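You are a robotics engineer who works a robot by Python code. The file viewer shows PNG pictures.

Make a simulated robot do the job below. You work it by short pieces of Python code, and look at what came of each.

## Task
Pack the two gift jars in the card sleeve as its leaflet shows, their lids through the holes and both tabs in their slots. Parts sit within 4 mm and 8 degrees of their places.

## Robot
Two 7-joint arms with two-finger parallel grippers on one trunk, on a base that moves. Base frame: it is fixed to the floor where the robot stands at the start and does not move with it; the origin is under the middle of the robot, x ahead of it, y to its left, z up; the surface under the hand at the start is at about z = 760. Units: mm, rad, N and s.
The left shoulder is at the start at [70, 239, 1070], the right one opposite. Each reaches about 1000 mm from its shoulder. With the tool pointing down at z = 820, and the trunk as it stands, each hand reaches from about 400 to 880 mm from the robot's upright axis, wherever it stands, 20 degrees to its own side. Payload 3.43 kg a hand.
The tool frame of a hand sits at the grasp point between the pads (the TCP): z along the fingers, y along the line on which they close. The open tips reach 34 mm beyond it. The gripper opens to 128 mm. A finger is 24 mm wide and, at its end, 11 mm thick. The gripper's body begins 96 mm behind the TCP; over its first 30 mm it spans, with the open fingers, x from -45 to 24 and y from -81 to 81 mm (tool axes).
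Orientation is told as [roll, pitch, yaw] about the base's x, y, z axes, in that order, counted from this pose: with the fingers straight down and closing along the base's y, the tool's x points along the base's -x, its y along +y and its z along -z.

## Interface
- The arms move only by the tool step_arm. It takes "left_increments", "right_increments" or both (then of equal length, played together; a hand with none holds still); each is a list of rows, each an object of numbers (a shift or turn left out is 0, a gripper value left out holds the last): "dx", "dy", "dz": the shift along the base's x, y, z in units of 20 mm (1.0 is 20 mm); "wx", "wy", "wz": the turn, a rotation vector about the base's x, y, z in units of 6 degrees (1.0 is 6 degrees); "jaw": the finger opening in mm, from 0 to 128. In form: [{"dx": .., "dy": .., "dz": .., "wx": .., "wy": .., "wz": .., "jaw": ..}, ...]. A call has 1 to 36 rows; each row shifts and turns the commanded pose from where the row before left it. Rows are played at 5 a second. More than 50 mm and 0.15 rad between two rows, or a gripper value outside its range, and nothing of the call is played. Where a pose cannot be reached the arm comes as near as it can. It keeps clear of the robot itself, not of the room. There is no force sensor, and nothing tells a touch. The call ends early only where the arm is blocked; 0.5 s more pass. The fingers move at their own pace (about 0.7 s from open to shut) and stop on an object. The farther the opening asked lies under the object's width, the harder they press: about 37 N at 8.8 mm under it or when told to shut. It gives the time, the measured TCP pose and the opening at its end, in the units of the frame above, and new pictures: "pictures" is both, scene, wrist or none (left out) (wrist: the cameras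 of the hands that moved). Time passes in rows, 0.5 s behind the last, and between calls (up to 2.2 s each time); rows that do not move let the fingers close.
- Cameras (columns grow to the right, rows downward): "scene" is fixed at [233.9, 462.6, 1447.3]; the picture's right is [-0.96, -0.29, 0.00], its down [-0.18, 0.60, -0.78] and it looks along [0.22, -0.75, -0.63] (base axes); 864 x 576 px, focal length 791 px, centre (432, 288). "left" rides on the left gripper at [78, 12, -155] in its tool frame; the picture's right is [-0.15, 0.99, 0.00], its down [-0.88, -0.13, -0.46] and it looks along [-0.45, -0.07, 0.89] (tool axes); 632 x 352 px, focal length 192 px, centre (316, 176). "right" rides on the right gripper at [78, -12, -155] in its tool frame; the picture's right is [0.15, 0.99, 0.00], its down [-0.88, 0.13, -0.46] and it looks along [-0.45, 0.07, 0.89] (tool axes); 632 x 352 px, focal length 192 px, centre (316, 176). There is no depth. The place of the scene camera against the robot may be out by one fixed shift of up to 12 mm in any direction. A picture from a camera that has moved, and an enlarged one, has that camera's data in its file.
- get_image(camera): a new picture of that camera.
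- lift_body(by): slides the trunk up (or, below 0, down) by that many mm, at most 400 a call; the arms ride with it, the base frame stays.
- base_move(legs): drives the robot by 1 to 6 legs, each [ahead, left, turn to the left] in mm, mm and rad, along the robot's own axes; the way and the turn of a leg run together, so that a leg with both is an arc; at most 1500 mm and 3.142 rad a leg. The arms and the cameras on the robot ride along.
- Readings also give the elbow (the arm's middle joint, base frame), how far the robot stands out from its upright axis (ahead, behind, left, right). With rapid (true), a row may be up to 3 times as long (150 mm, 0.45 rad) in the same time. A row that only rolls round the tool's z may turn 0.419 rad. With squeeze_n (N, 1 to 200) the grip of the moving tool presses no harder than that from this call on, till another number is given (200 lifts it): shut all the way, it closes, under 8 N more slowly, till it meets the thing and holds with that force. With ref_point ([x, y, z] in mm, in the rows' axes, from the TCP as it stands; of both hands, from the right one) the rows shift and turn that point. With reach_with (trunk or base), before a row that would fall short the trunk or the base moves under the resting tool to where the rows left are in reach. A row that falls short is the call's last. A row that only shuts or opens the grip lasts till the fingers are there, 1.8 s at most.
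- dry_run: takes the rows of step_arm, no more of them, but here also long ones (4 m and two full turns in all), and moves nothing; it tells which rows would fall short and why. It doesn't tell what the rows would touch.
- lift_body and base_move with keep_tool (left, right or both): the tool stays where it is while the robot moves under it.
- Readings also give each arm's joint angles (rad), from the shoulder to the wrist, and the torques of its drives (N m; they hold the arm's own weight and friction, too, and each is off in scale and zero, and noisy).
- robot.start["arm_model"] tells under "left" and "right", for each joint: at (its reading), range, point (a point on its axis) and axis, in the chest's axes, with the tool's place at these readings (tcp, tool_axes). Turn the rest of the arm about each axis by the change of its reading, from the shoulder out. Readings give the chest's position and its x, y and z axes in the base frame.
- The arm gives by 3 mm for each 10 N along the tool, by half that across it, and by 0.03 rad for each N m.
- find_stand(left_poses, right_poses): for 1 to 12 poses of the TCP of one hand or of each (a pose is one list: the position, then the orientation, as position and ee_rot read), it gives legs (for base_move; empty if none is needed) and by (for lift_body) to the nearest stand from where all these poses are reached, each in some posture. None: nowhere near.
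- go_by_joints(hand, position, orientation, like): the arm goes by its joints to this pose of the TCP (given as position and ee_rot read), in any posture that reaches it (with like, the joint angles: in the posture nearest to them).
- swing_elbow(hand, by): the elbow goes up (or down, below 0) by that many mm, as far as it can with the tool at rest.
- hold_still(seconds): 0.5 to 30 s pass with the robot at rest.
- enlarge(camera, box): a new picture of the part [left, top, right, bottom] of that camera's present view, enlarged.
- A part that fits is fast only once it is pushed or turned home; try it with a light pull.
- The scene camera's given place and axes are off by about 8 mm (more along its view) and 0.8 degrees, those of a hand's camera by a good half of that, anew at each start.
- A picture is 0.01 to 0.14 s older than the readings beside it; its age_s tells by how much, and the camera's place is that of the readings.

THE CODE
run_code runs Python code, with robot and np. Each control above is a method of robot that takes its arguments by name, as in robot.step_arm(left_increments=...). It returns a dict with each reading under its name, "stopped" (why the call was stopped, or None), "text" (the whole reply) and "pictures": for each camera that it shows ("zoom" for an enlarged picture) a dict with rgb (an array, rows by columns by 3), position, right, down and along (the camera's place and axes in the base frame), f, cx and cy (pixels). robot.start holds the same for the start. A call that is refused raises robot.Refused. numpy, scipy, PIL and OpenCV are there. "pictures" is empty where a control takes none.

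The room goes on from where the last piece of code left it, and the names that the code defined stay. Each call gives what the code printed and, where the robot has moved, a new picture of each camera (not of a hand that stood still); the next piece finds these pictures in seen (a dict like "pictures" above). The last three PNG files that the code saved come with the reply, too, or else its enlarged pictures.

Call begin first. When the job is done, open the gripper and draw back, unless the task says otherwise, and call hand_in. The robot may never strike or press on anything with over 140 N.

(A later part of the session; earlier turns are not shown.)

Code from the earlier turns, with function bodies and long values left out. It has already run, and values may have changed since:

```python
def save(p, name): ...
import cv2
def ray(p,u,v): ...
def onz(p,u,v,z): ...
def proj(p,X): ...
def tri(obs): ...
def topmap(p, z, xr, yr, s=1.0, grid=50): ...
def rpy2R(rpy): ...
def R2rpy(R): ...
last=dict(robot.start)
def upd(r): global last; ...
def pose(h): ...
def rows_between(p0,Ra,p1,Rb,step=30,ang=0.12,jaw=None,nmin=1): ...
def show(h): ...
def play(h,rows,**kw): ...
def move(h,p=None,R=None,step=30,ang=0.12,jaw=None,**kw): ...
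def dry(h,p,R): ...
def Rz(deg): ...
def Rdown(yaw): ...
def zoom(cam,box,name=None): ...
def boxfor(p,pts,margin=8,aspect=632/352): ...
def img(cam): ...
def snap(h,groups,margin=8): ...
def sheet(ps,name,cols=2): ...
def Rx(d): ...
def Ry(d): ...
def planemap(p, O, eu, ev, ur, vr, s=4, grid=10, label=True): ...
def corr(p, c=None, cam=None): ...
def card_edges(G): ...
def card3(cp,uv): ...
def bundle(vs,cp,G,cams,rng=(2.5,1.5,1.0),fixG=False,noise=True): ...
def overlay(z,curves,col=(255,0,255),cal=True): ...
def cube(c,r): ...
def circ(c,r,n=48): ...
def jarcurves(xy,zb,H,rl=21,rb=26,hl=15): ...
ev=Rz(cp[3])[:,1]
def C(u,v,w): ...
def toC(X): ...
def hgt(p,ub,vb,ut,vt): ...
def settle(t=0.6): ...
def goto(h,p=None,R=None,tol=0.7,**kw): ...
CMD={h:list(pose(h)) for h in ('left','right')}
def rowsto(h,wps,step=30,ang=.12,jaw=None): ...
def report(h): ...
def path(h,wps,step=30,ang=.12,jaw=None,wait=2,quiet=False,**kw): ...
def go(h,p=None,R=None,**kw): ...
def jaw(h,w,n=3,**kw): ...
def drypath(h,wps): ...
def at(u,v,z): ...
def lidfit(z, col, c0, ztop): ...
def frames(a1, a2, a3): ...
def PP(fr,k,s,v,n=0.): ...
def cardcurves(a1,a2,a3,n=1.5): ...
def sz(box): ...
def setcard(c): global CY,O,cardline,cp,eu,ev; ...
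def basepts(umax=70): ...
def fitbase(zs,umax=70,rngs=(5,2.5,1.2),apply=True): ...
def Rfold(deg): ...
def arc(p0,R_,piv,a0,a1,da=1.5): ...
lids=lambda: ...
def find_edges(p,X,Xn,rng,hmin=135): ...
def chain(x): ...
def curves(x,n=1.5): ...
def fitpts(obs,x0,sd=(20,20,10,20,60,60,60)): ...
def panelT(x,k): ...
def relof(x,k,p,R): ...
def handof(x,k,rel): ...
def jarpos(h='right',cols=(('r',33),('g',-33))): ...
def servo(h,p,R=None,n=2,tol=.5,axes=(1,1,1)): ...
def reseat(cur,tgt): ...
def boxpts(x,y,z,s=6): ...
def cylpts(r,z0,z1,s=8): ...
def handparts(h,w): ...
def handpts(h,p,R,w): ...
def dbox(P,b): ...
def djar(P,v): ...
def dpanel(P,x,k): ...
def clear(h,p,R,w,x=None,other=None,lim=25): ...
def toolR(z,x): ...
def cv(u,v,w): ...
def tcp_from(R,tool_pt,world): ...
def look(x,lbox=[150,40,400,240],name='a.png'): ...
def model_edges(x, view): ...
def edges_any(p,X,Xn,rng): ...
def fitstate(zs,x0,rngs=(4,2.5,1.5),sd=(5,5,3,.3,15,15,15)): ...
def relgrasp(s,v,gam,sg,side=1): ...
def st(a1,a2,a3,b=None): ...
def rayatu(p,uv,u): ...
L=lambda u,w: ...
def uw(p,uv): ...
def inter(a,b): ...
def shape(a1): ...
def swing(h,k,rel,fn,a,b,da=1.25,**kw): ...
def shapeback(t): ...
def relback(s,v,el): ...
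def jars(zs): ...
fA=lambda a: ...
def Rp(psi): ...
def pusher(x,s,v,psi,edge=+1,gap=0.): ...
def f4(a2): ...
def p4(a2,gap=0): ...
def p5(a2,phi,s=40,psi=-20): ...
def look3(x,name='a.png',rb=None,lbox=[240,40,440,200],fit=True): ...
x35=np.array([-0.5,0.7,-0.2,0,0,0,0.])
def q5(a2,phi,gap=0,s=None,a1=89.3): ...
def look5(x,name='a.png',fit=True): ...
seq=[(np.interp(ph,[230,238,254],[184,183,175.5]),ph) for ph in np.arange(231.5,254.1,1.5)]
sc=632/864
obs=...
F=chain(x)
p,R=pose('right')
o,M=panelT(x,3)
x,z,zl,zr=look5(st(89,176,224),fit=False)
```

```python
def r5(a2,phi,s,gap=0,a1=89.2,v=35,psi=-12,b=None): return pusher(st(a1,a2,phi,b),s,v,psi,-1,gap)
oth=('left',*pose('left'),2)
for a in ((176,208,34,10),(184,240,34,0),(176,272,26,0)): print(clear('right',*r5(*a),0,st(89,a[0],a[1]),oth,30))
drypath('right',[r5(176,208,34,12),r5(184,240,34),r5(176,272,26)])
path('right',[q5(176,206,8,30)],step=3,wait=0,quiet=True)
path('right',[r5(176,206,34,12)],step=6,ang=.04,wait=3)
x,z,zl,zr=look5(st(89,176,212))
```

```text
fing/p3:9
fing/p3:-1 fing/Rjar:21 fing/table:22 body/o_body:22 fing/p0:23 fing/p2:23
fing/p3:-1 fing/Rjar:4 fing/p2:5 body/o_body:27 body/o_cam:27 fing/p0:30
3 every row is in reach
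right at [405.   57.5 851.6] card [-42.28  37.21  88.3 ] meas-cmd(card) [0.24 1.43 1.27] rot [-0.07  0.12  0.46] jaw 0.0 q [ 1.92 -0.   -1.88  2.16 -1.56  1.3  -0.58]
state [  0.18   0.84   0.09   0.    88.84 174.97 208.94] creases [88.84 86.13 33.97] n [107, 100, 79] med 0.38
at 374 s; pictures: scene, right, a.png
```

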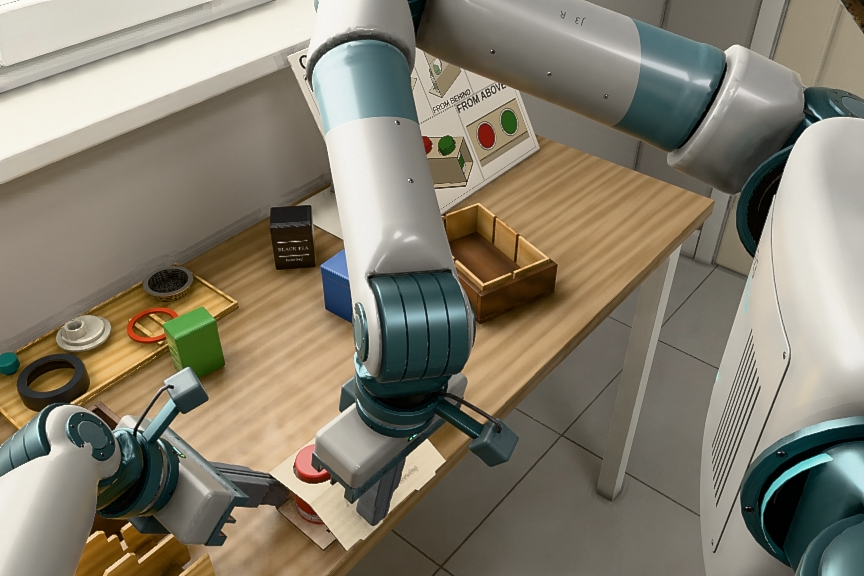

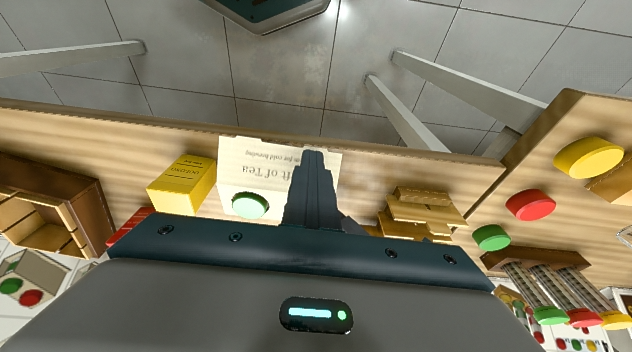

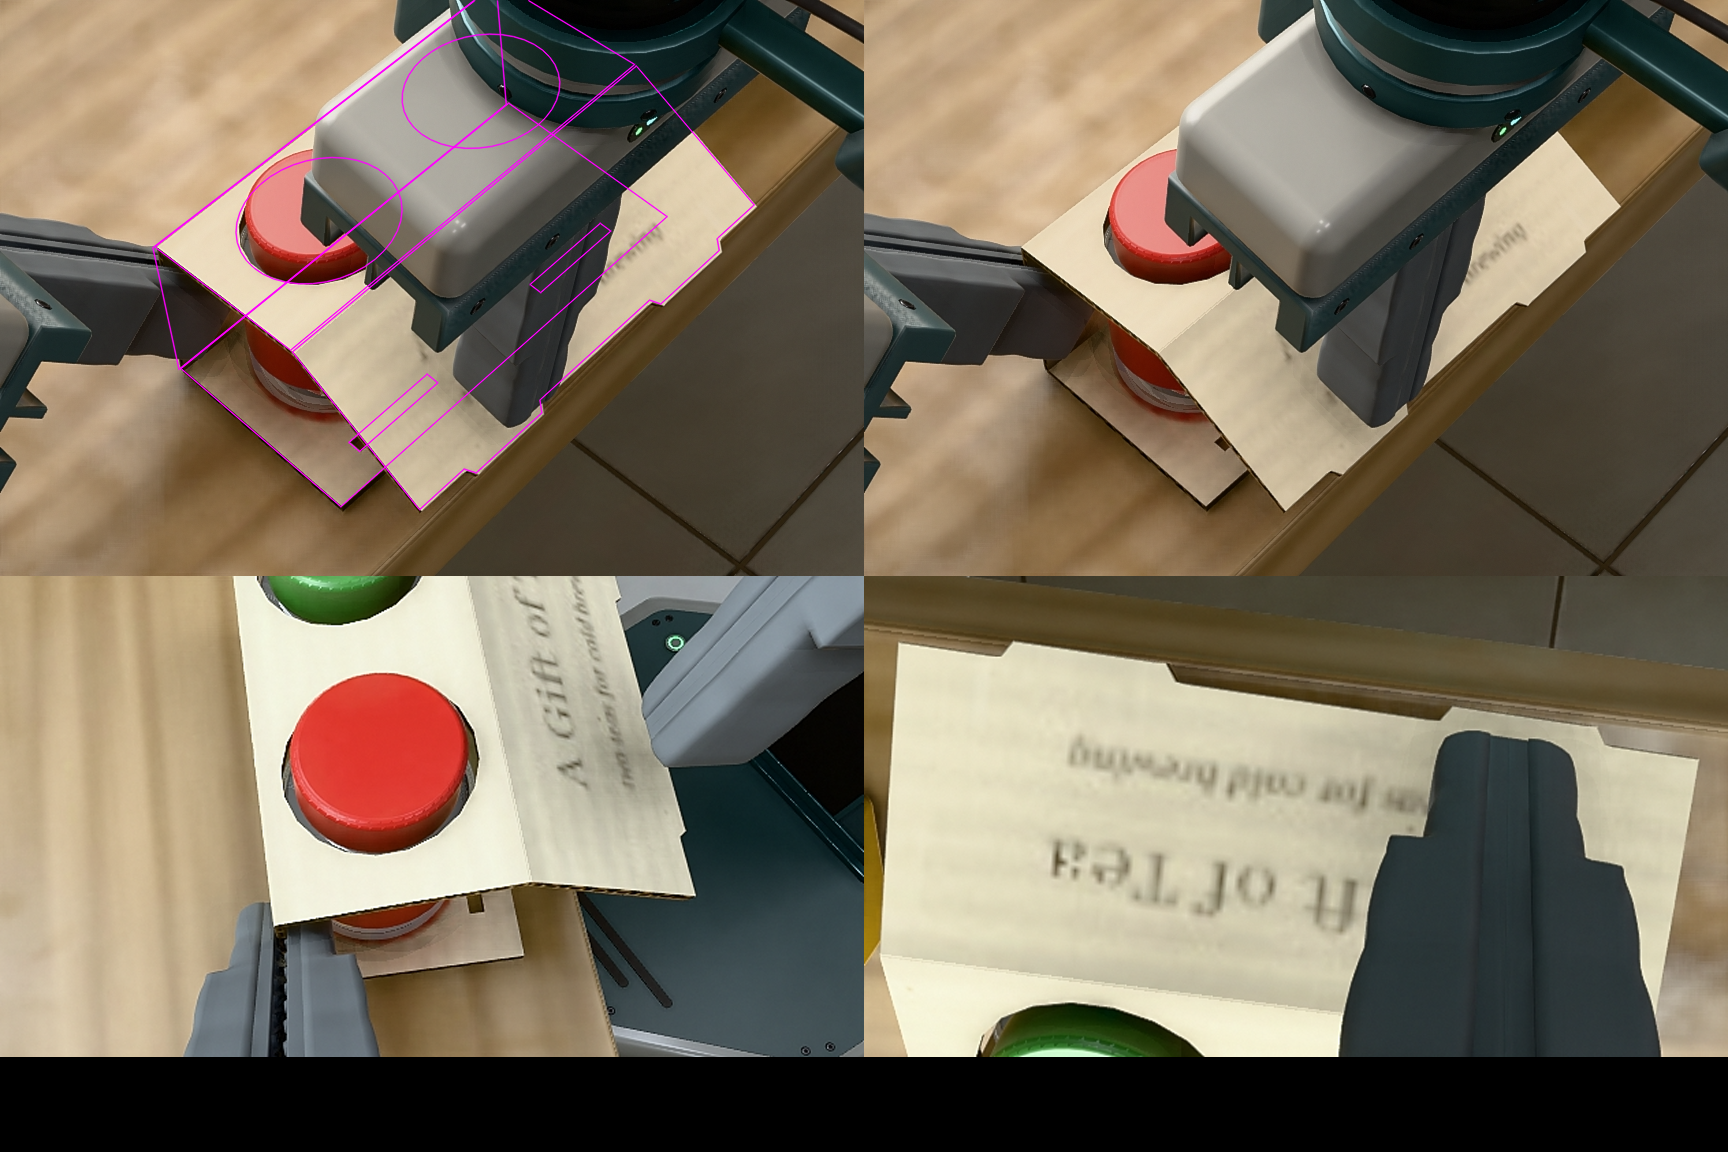

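```python
x35=np.array([0.1,0.8,0.1,0,0,0,0.])
CMD['right'][0]=CMD['right'][0]+cv(0,1.0,1.0)
seq=[r5(175,208,36,5),r5(175,208,36,1)]+[r5(175+8.5*t,209+15*t,36) for t in np.linspace(0,1,9)]+[r5(183.5,ph,36) for ph in np.arange(226,250.1,1.6)]
path('right',seq,wait=3); report('left'); print(last['right_joint torques'])
def state5(x0,name='a.png'):
    z=sz([260,420,440,575]); zl=zoom('left',[300,90,410,190]); zl['hand']='left'
    _,zz=snap('right',[np.array([C(u,v,w) for u in (-12,15) for v in (-72,72) for w in (-3,40)])],2); zr=zz[0]
    x=np.array(x0,float)
    x=fitstate([z,zl,zr],x,rngs=(4,3,2,1.2),sd=(.5,.2,.3,.01,.3,4,6))
    F=chain(x); b=x.copy(); print('tab end rel. base',(panelT(x,0)[1].T@(F(3,58.,0.,0.)-panelT(x,0)[0]))-[0,0,1.5])
    p,R=pose('right'); o,M=panelT(x,3); print('finger edge in panel',M.T@(p+R@[-11.5,0,33.5]-o))
    big=lambda im:cv2.resize(im,(864,481),interpolation=cv2.INTER_CUBIC)
    sheet([overlay(z,curves(x,-1.25)),z,big(zl['rgb']),big(zr['rgb'])],name); return x,z,zl,zr
x,z,zl,zr=state5(st(88.8,183.3,246)+[1,0,.3,0,0,0,0])
```

```text
right at [424.7  46.7 813.4] card [-19.85  35.91  50.1 ] meas-cmd(card) [-0.6   0.11  1.26] rot [0.26 0.29 0.56] jaw 0.0 q [ 1.85  0.02 -1.95  2.13 -1.66  1.28 -0.61]
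left at [527.9  52.2 810.1] card [71.01 85.15 46.8 ] meas-cmd(card) [-0.73  1.18  0.32] rot [0.02 0.28 0.19] jaw 1.8 q [ 1.51  0.66 -1.75  1.8   2.12 -0.97  2.01]
[23.47, 3.42, 8.01, -1.88, -0.78, 0.84, -0.14]
state [ -1.67   0.63   0.6    0.    85.67 183.86 248.36] creases [85.67 98.19 64.51] n [101, 91, 67] med 0.35
tab end rel. base [-5.44  0.   -2.58]
finger edge in panel [35.3  35.52 -2.92]
at 380 s; pictures: scene, right, a.png
```

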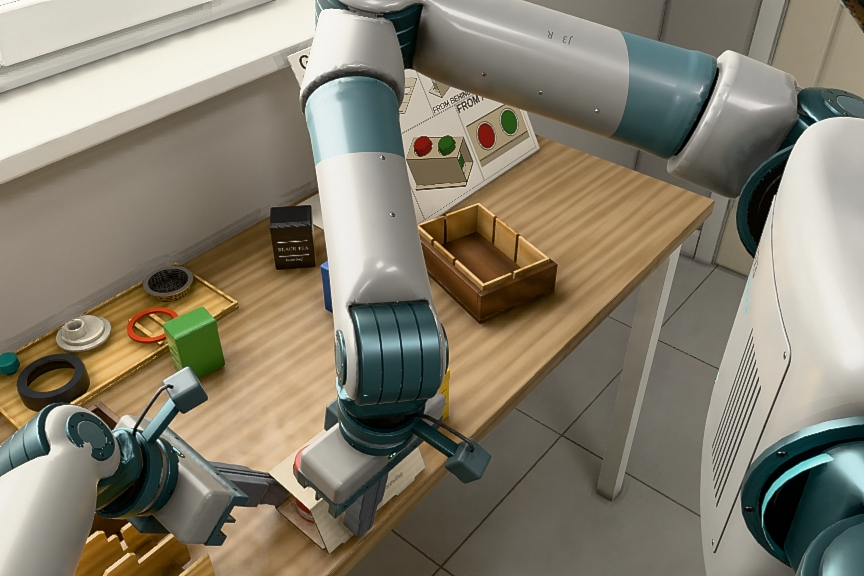

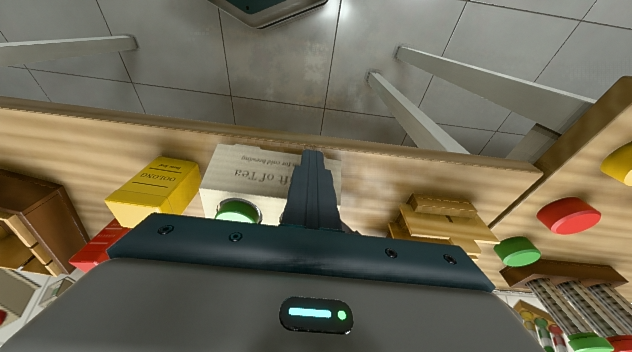

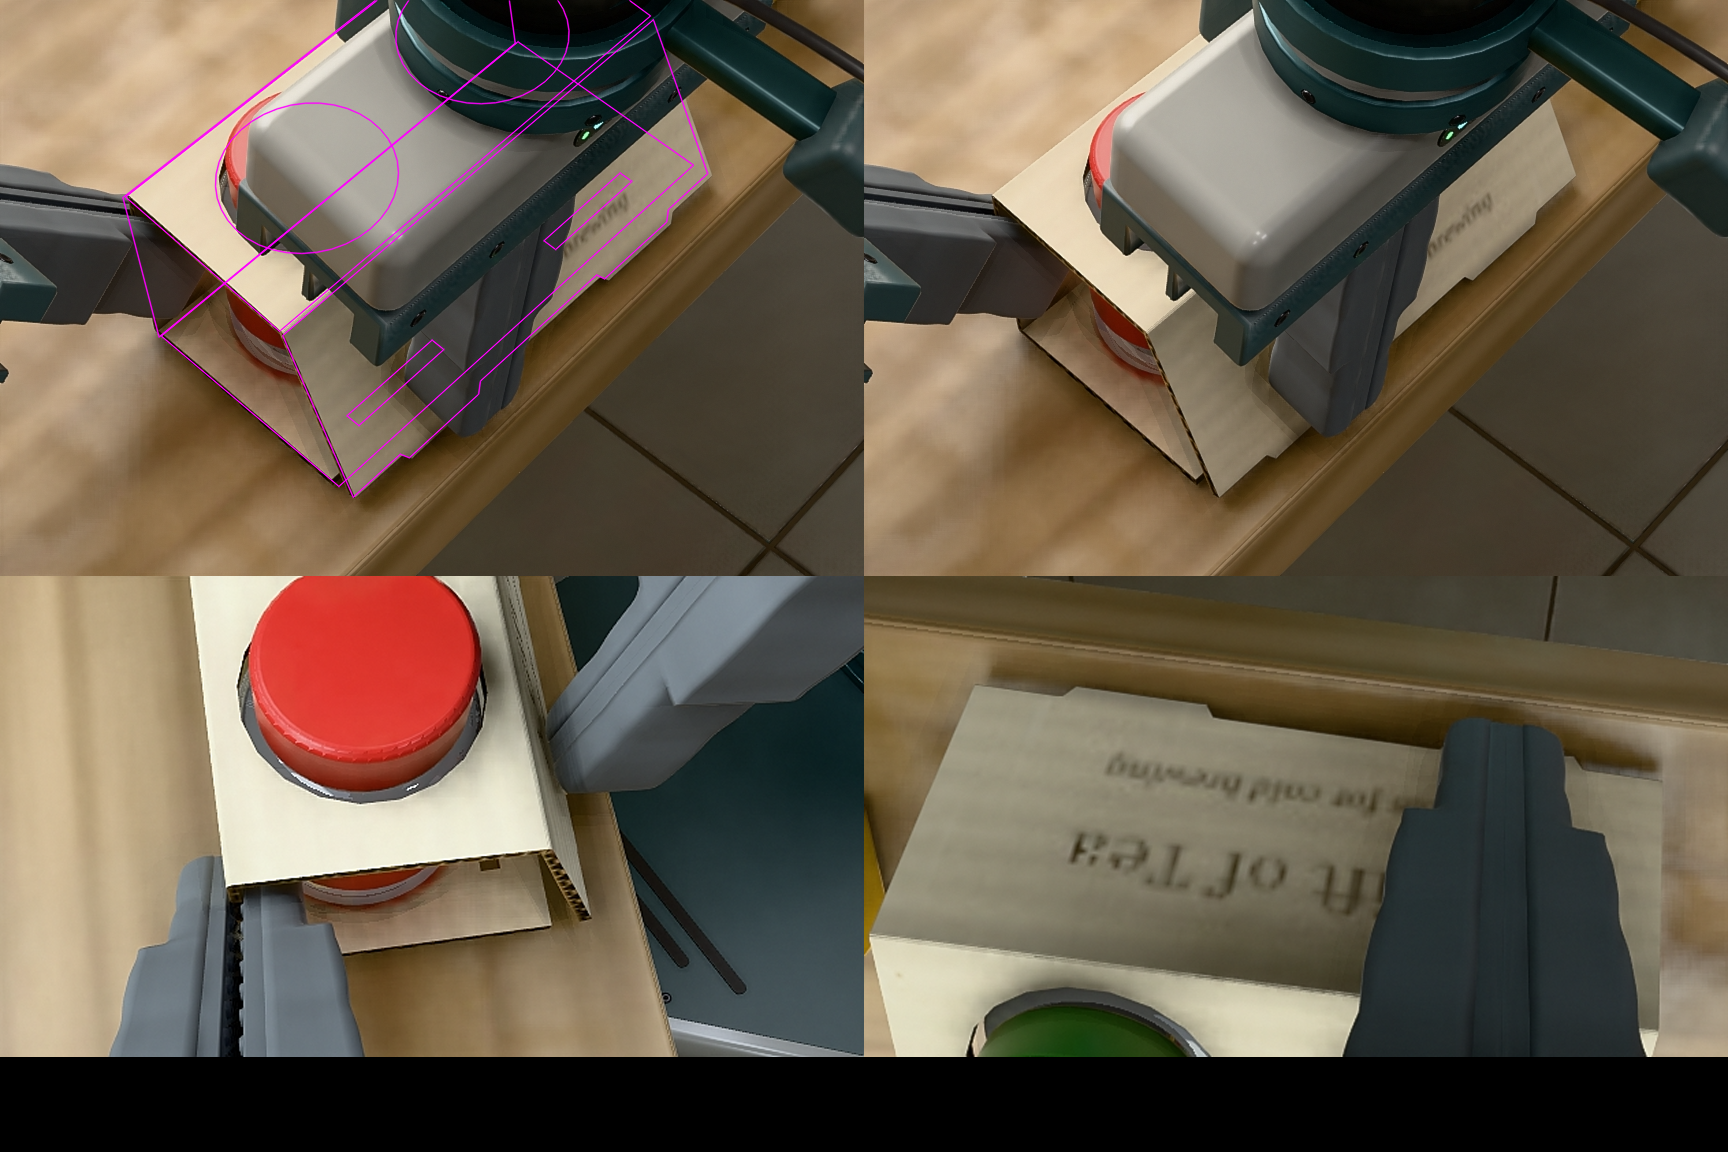

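```python
def onv(p,uv,v):
    o,d=ray(corr(p),uv[0]+.5,uv[1]+.5); t=(v-toC(o)[1])/(d@ev); return toC(o+t*d)
print('before: corner',onv(z,(354,496),70.7),'crease3',onv(z,(282,333),70.7),'base',onv(z,(333,481),70.7))
c=CMD['right'][0].copy()
path('right',[(c+cv(2.5,0,1.0),None),(c+cv(6,0,6.5),None)],step=.8,wait=3); print(last['right_joint torques'])
x,z,zl,zr=state5(st(88.5,180,255)+[.8,0,.4,0,0,0,0])
```

```text
before: corner [-8.68 70.7   1.95] crease3 [12.44 70.7  52.51] base [-0.41 70.7   0.29]
right at [428.4  42.9 817.9] card [-14.88  34.06  54.6 ] meas-cmd(card) [-1.62 -1.74 -0.74] rot [0.28 0.59 0.54] jaw 0.0 q [ 1.86  0.04 -1.94  2.13 -1.64  1.28 -0.63]
[24.59, 4.21, 7.17, -3.0, -1.28, 1.37, -0.15]
state [ -3.75  -0.19   0.7    0.    83.14 182.49 251.03] creases [83.14 99.35 68.54] n [110, 58, 83] med 0.2
tab end rel. base [-0.49 -0.   -2.34]
finger edge in panel [30.59 34.33 -1.34]
at 384 s; pictures: scene, right, a.png
```

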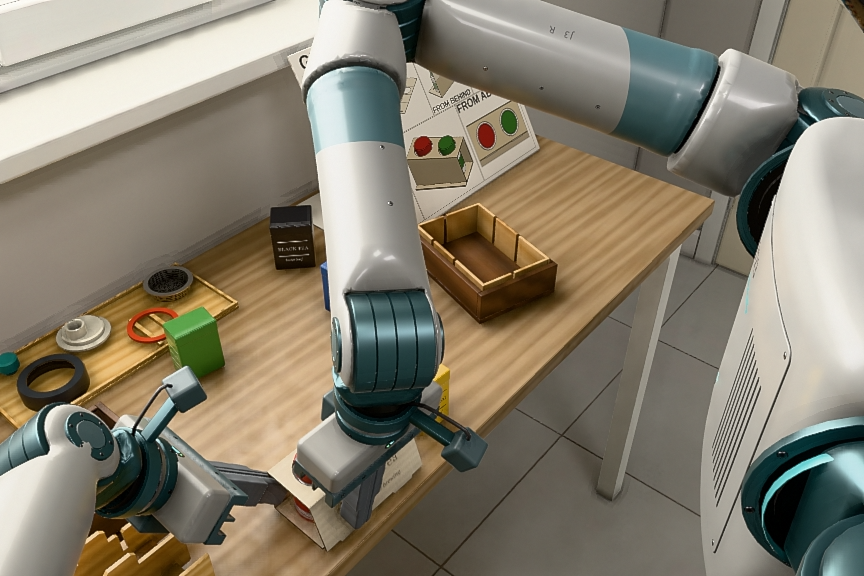

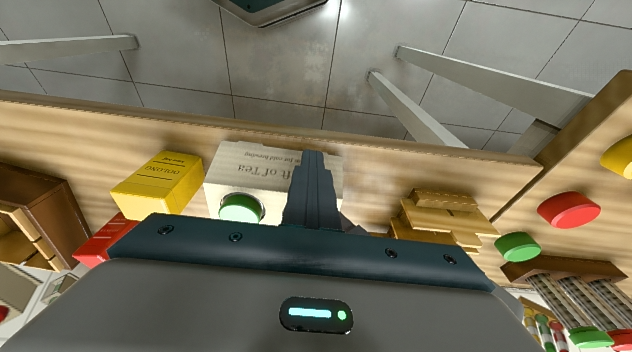

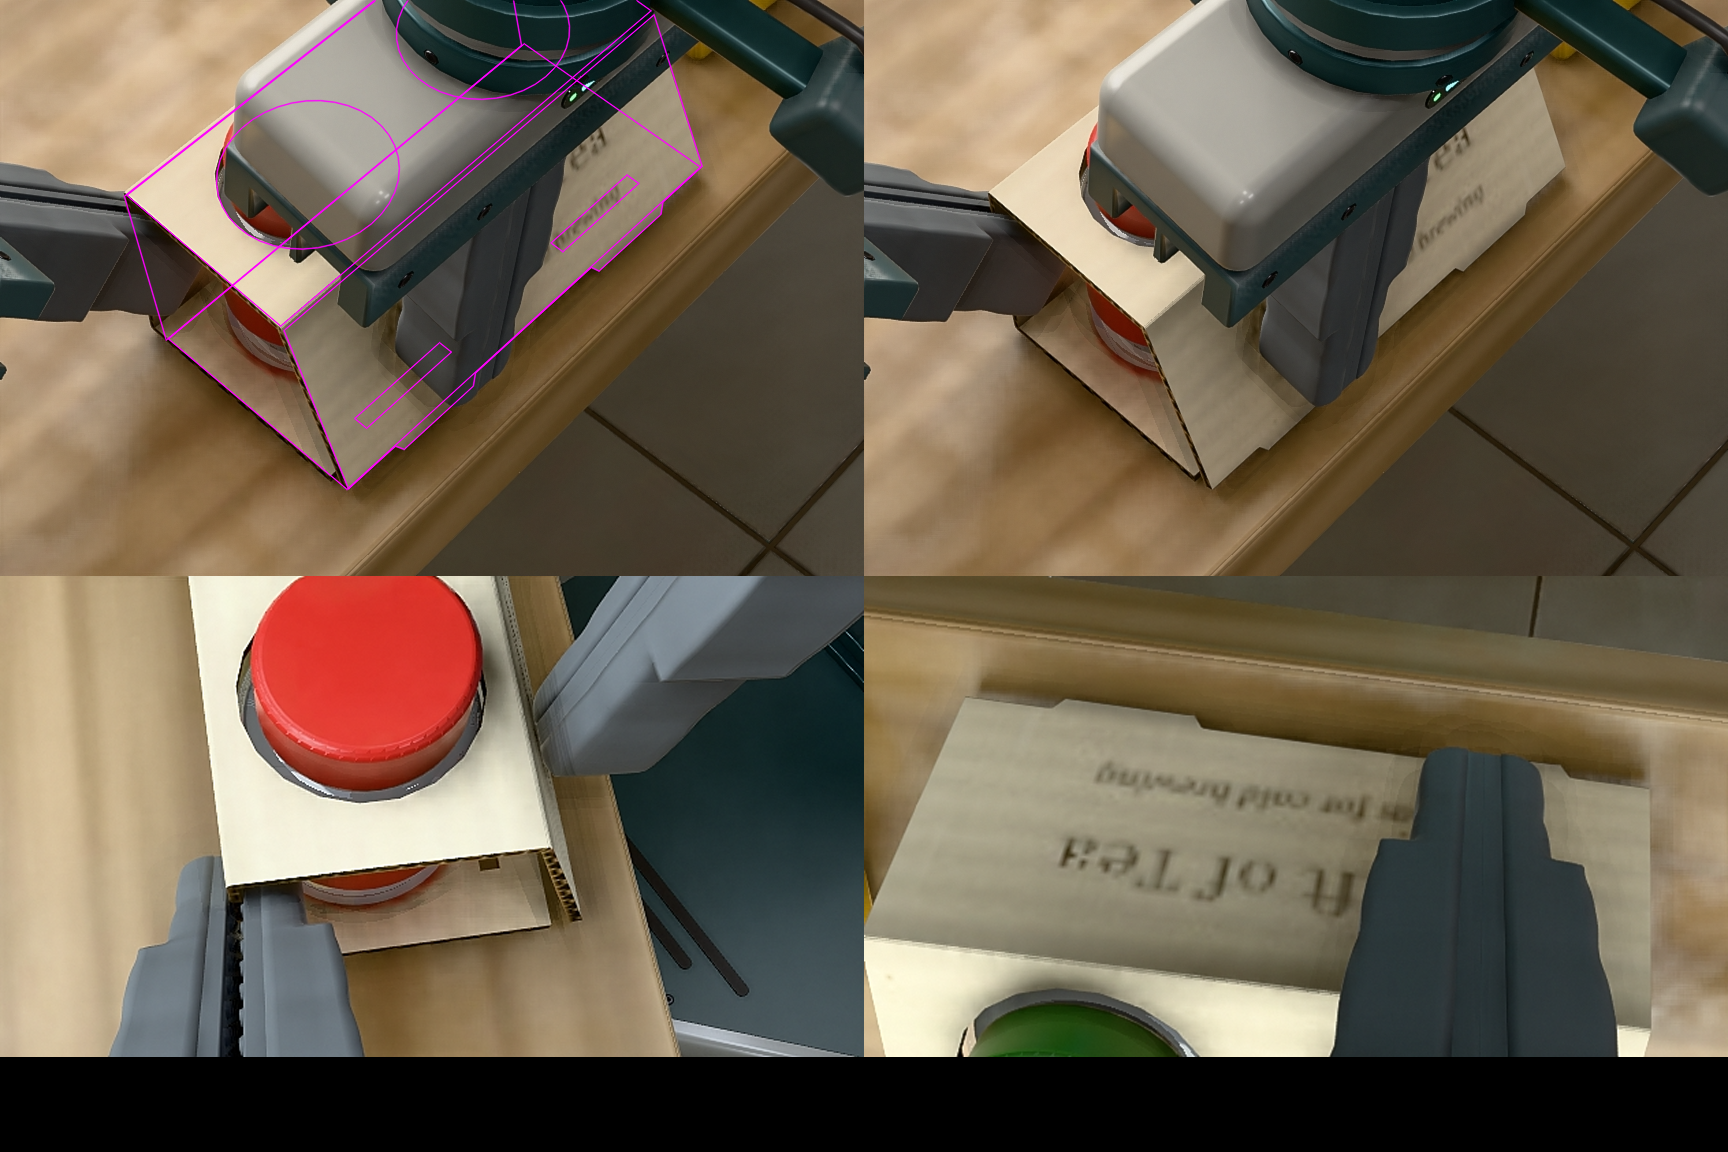

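```python
def view5(name='a.png'):
    z=sz([270,455,390,565]); zl=zoom('left',[335,115,395,180]); zl['hand']='left'
    _,zz=snap('right',[np.array([C(u,v,w) for u in (-12,15) for v in (-72,72) for w in (-3,40)])],2); zr=zz[0]
    zl2=zoom('left',[290,20,420,190]); zl2['hand']='left'
    big=lambda im:cv2.resize(im,(864,481),interpolation=cv2.INTER_CUBIC)
    sheet([z,big(zl['rgb']),big(zr['rgb']),big(zl2['rgb'])],name); return z,zl,zr
z0,zl0,zr0=view5('b.png')
c=CMD['right'][0].copy()
path('right',[(c+cv(5,0,6),None)],step=.7,wait=3); print(last['right_joint torques']); report('left')
z,zl,zr=view5()
```

```text
right at [434.3  42.8 824.1] card [-9.51 36.5  60.8 ] meas-cmd(card) [-1.25  0.7  -0.54] rot [0.43 0.65 0.5 ] jaw 0.0 q [ 1.86  0.05 -1.94  2.12 -1.62  1.28 -0.66]
[25.35, 4.73, 6.83, -4.08, -1.84, 1.7, -0.14]
left at [530.3  53.6 812. ] card [72.58 87.44 48.7 ] meas-cmd(card) [0.84 3.48 2.22] rot [-0.11  0.15  0.74] jaw 1.9 q [ 1.51  0.66 -1.75  1.8   2.12 -0.96  2.02]
at 387 s; pictures: scene, right, b.png, a.png
```

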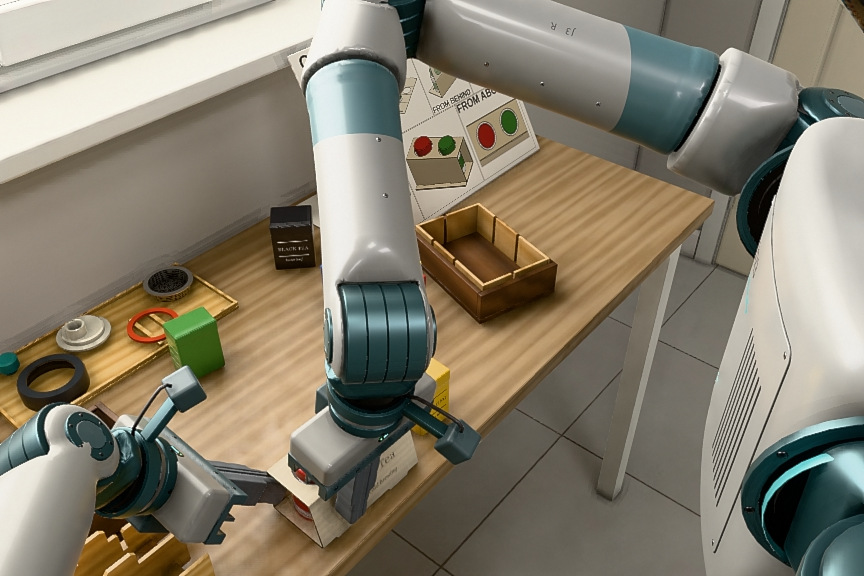

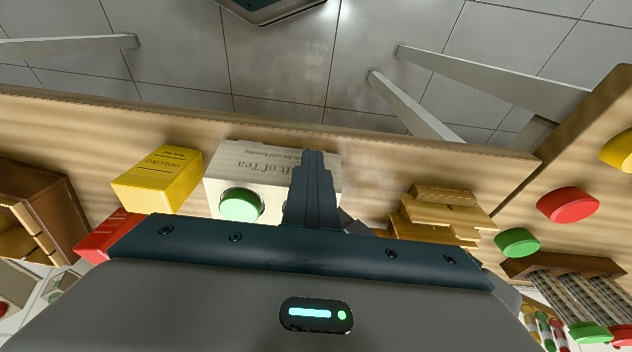

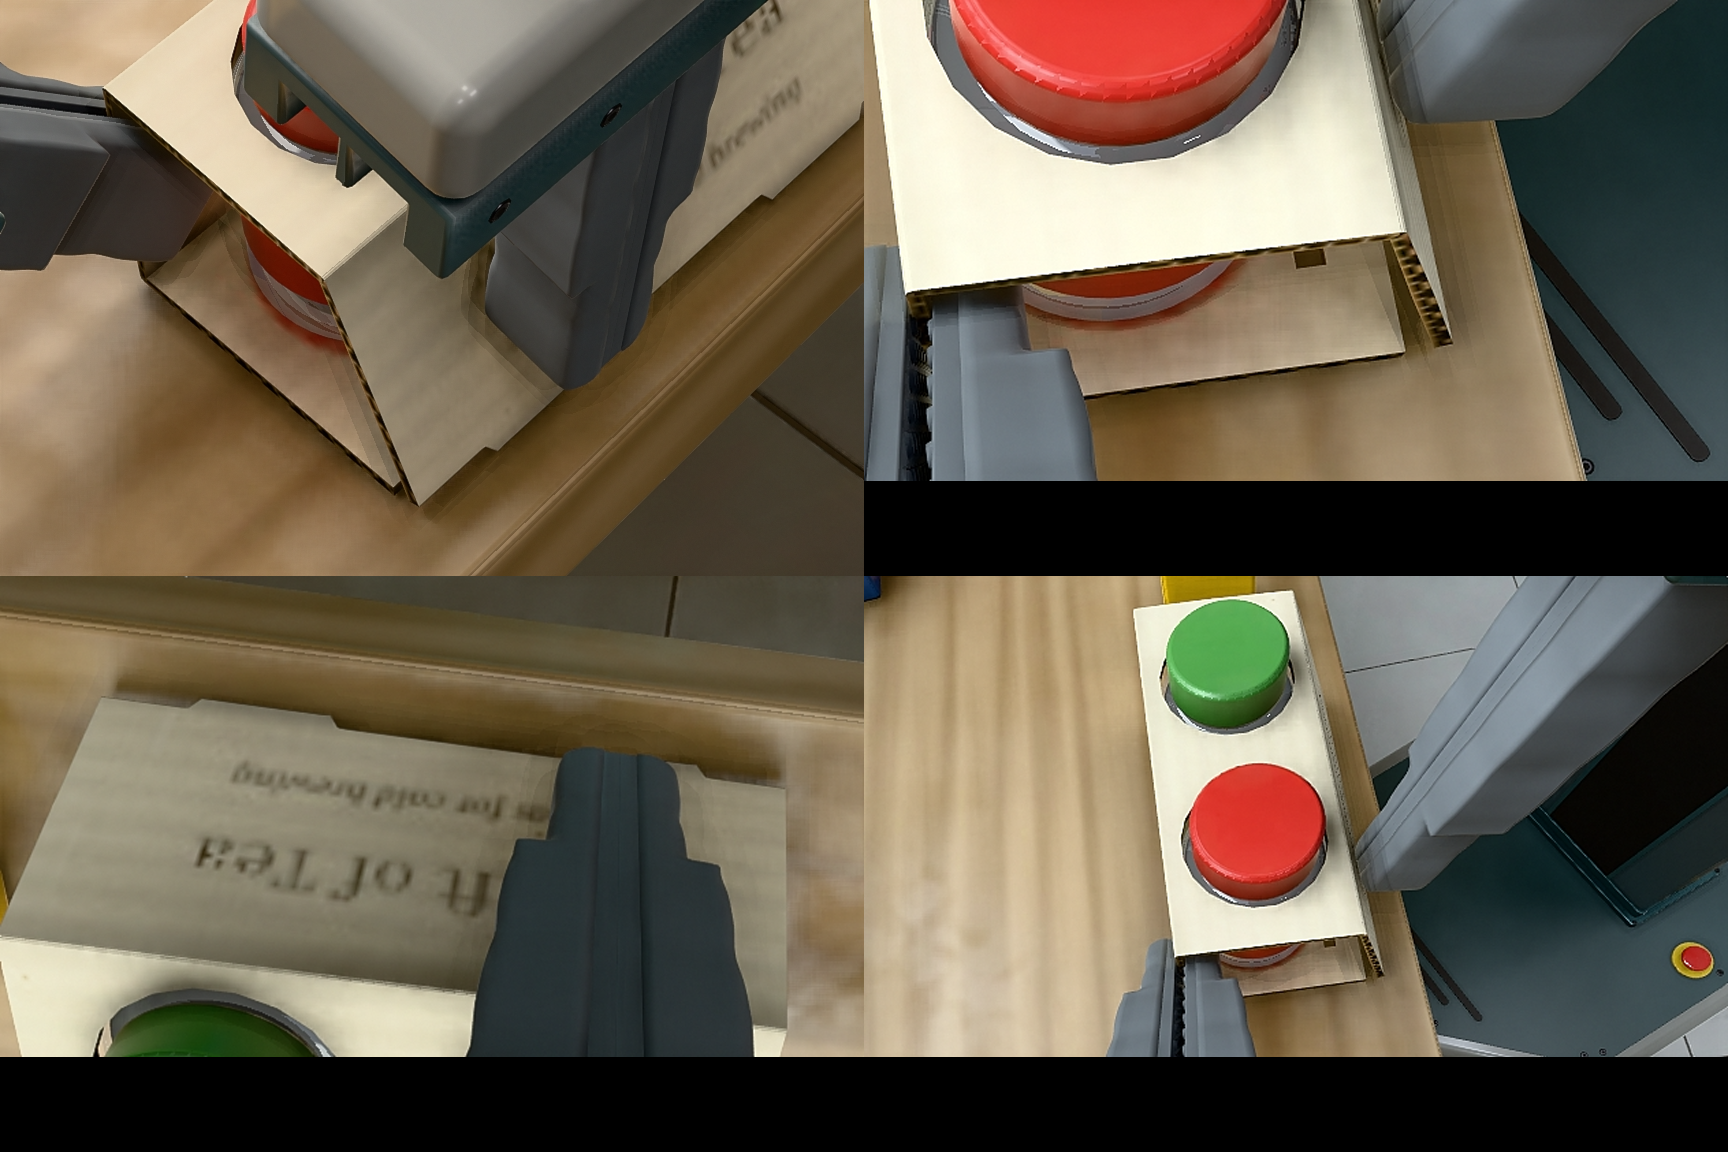

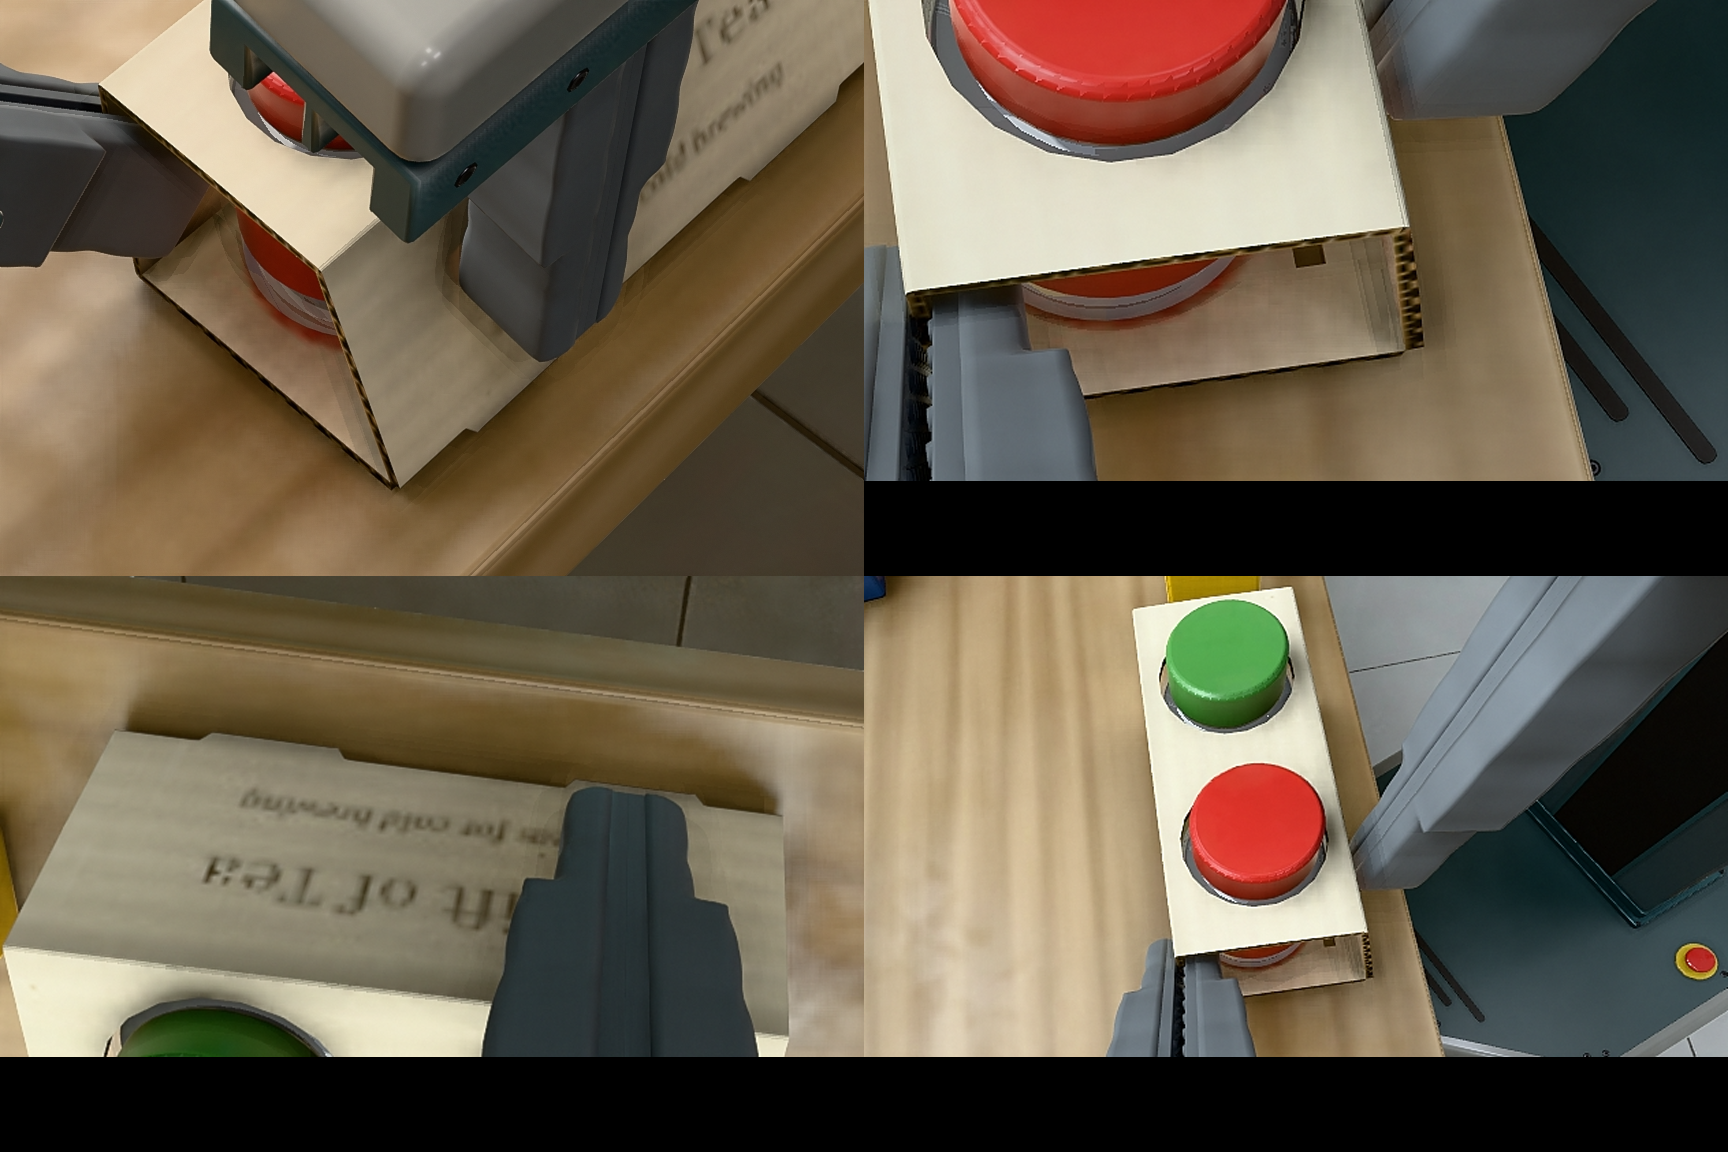

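```python
c=CMD['right'][0].copy()
path('right',[(c+cv(1.2,0,4.5),None)],step=.6,wait=3); print(last['right_joint torques']); report('left')
z,zl,zr=view5()
```

```text
right at [432.9  40.8 828.6] card [-9.91 34.1  65.3 ] meas-cmd(card) [-2.86 -1.7  -0.54] rot [0.38 0.55 0.5 ] jaw 0.0 q [ 1.87  0.05 -1.93  2.13 -1.62  1.28 -0.66]
[25.12, 3.72, 7.59, -3.1, -1.43, 1.41, -0.15]
left at [530.4  53.6 812. ] card [72.67 87.49 48.7 ] meas-cmd(card) [0.93 3.52 2.22] rot [-0.11  0.15  0.74] jaw 1.9 q [ 1.51  0.66 -1.75  1.8   2.12 -0.96  2.02]
at 389 s; pictures: scene, right, a.png
```

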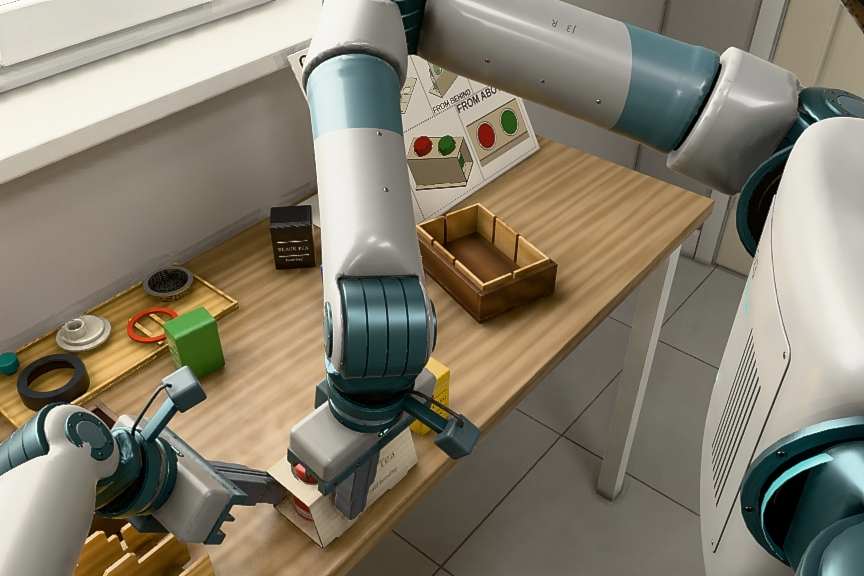

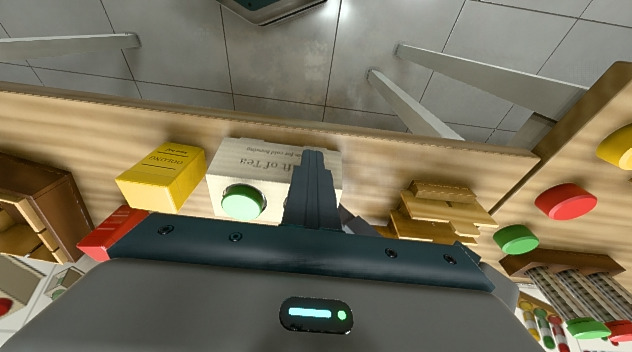

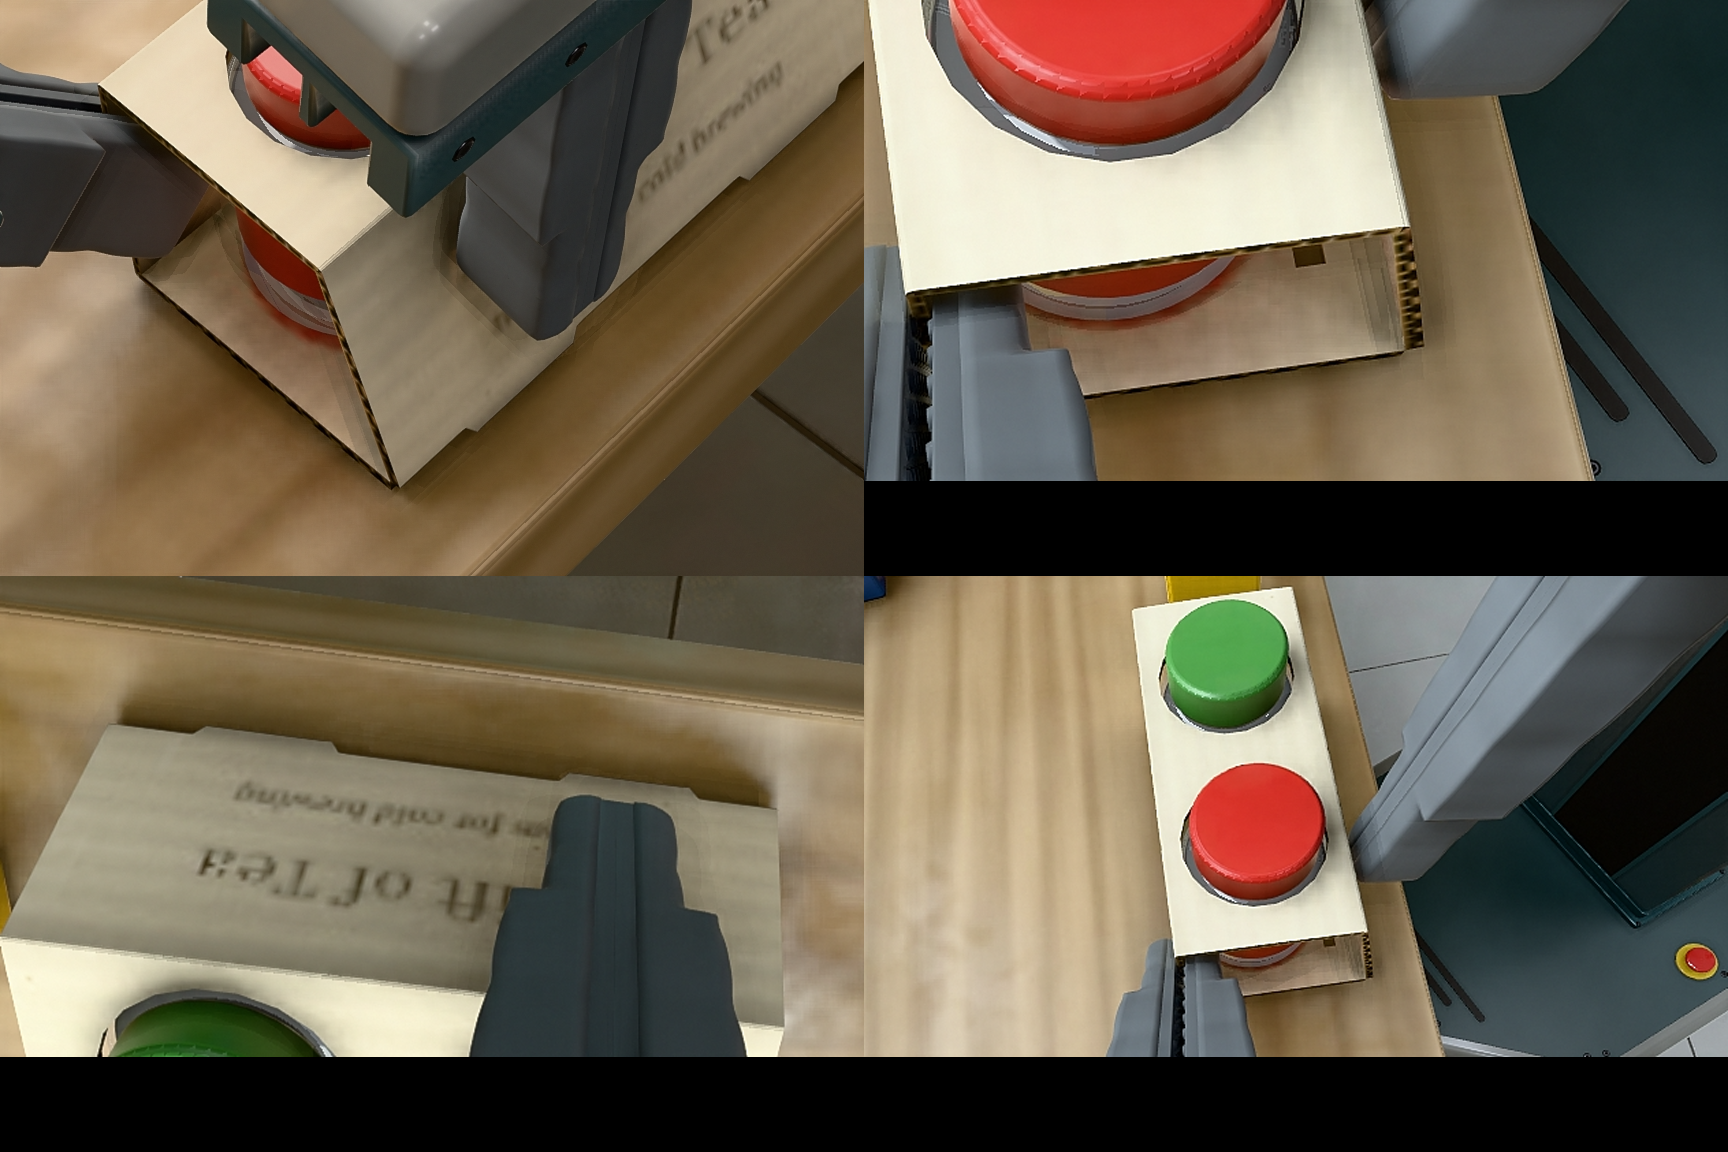

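```python
c=CMD['right'][0].copy()
path('right',[(c+cv(2.5,0,0.8),None)],step=.5,wait=3); print(last['right_joint torques']); report('left')
z,zl,zr=view5()
```

```text
right at [434.4  40.5 830.5] card [-8.43 34.47 67.2 ] meas-cmd(card) [-3.87 -1.33  0.56] rot [0.47 0.88 0.72] jaw 0.0 q [ 1.87  0.06 -1.93  2.12 -1.61  1.28 -0.67]
[25.13, 5.46, 5.84, -4.57, -2.1, 2.05, -0.1]
left at [529.3  51.9 810.3] card [72.4  85.48 47.  ] meas-cmd(card) [0.67 1.51 0.52] rot [-0.16  0.17  0.91] jaw 1.9 q [ 1.51  0.66 -1.75  1.8   2.12 -0.96  2.02]
at 391 s; pictures: scene, a.png
```

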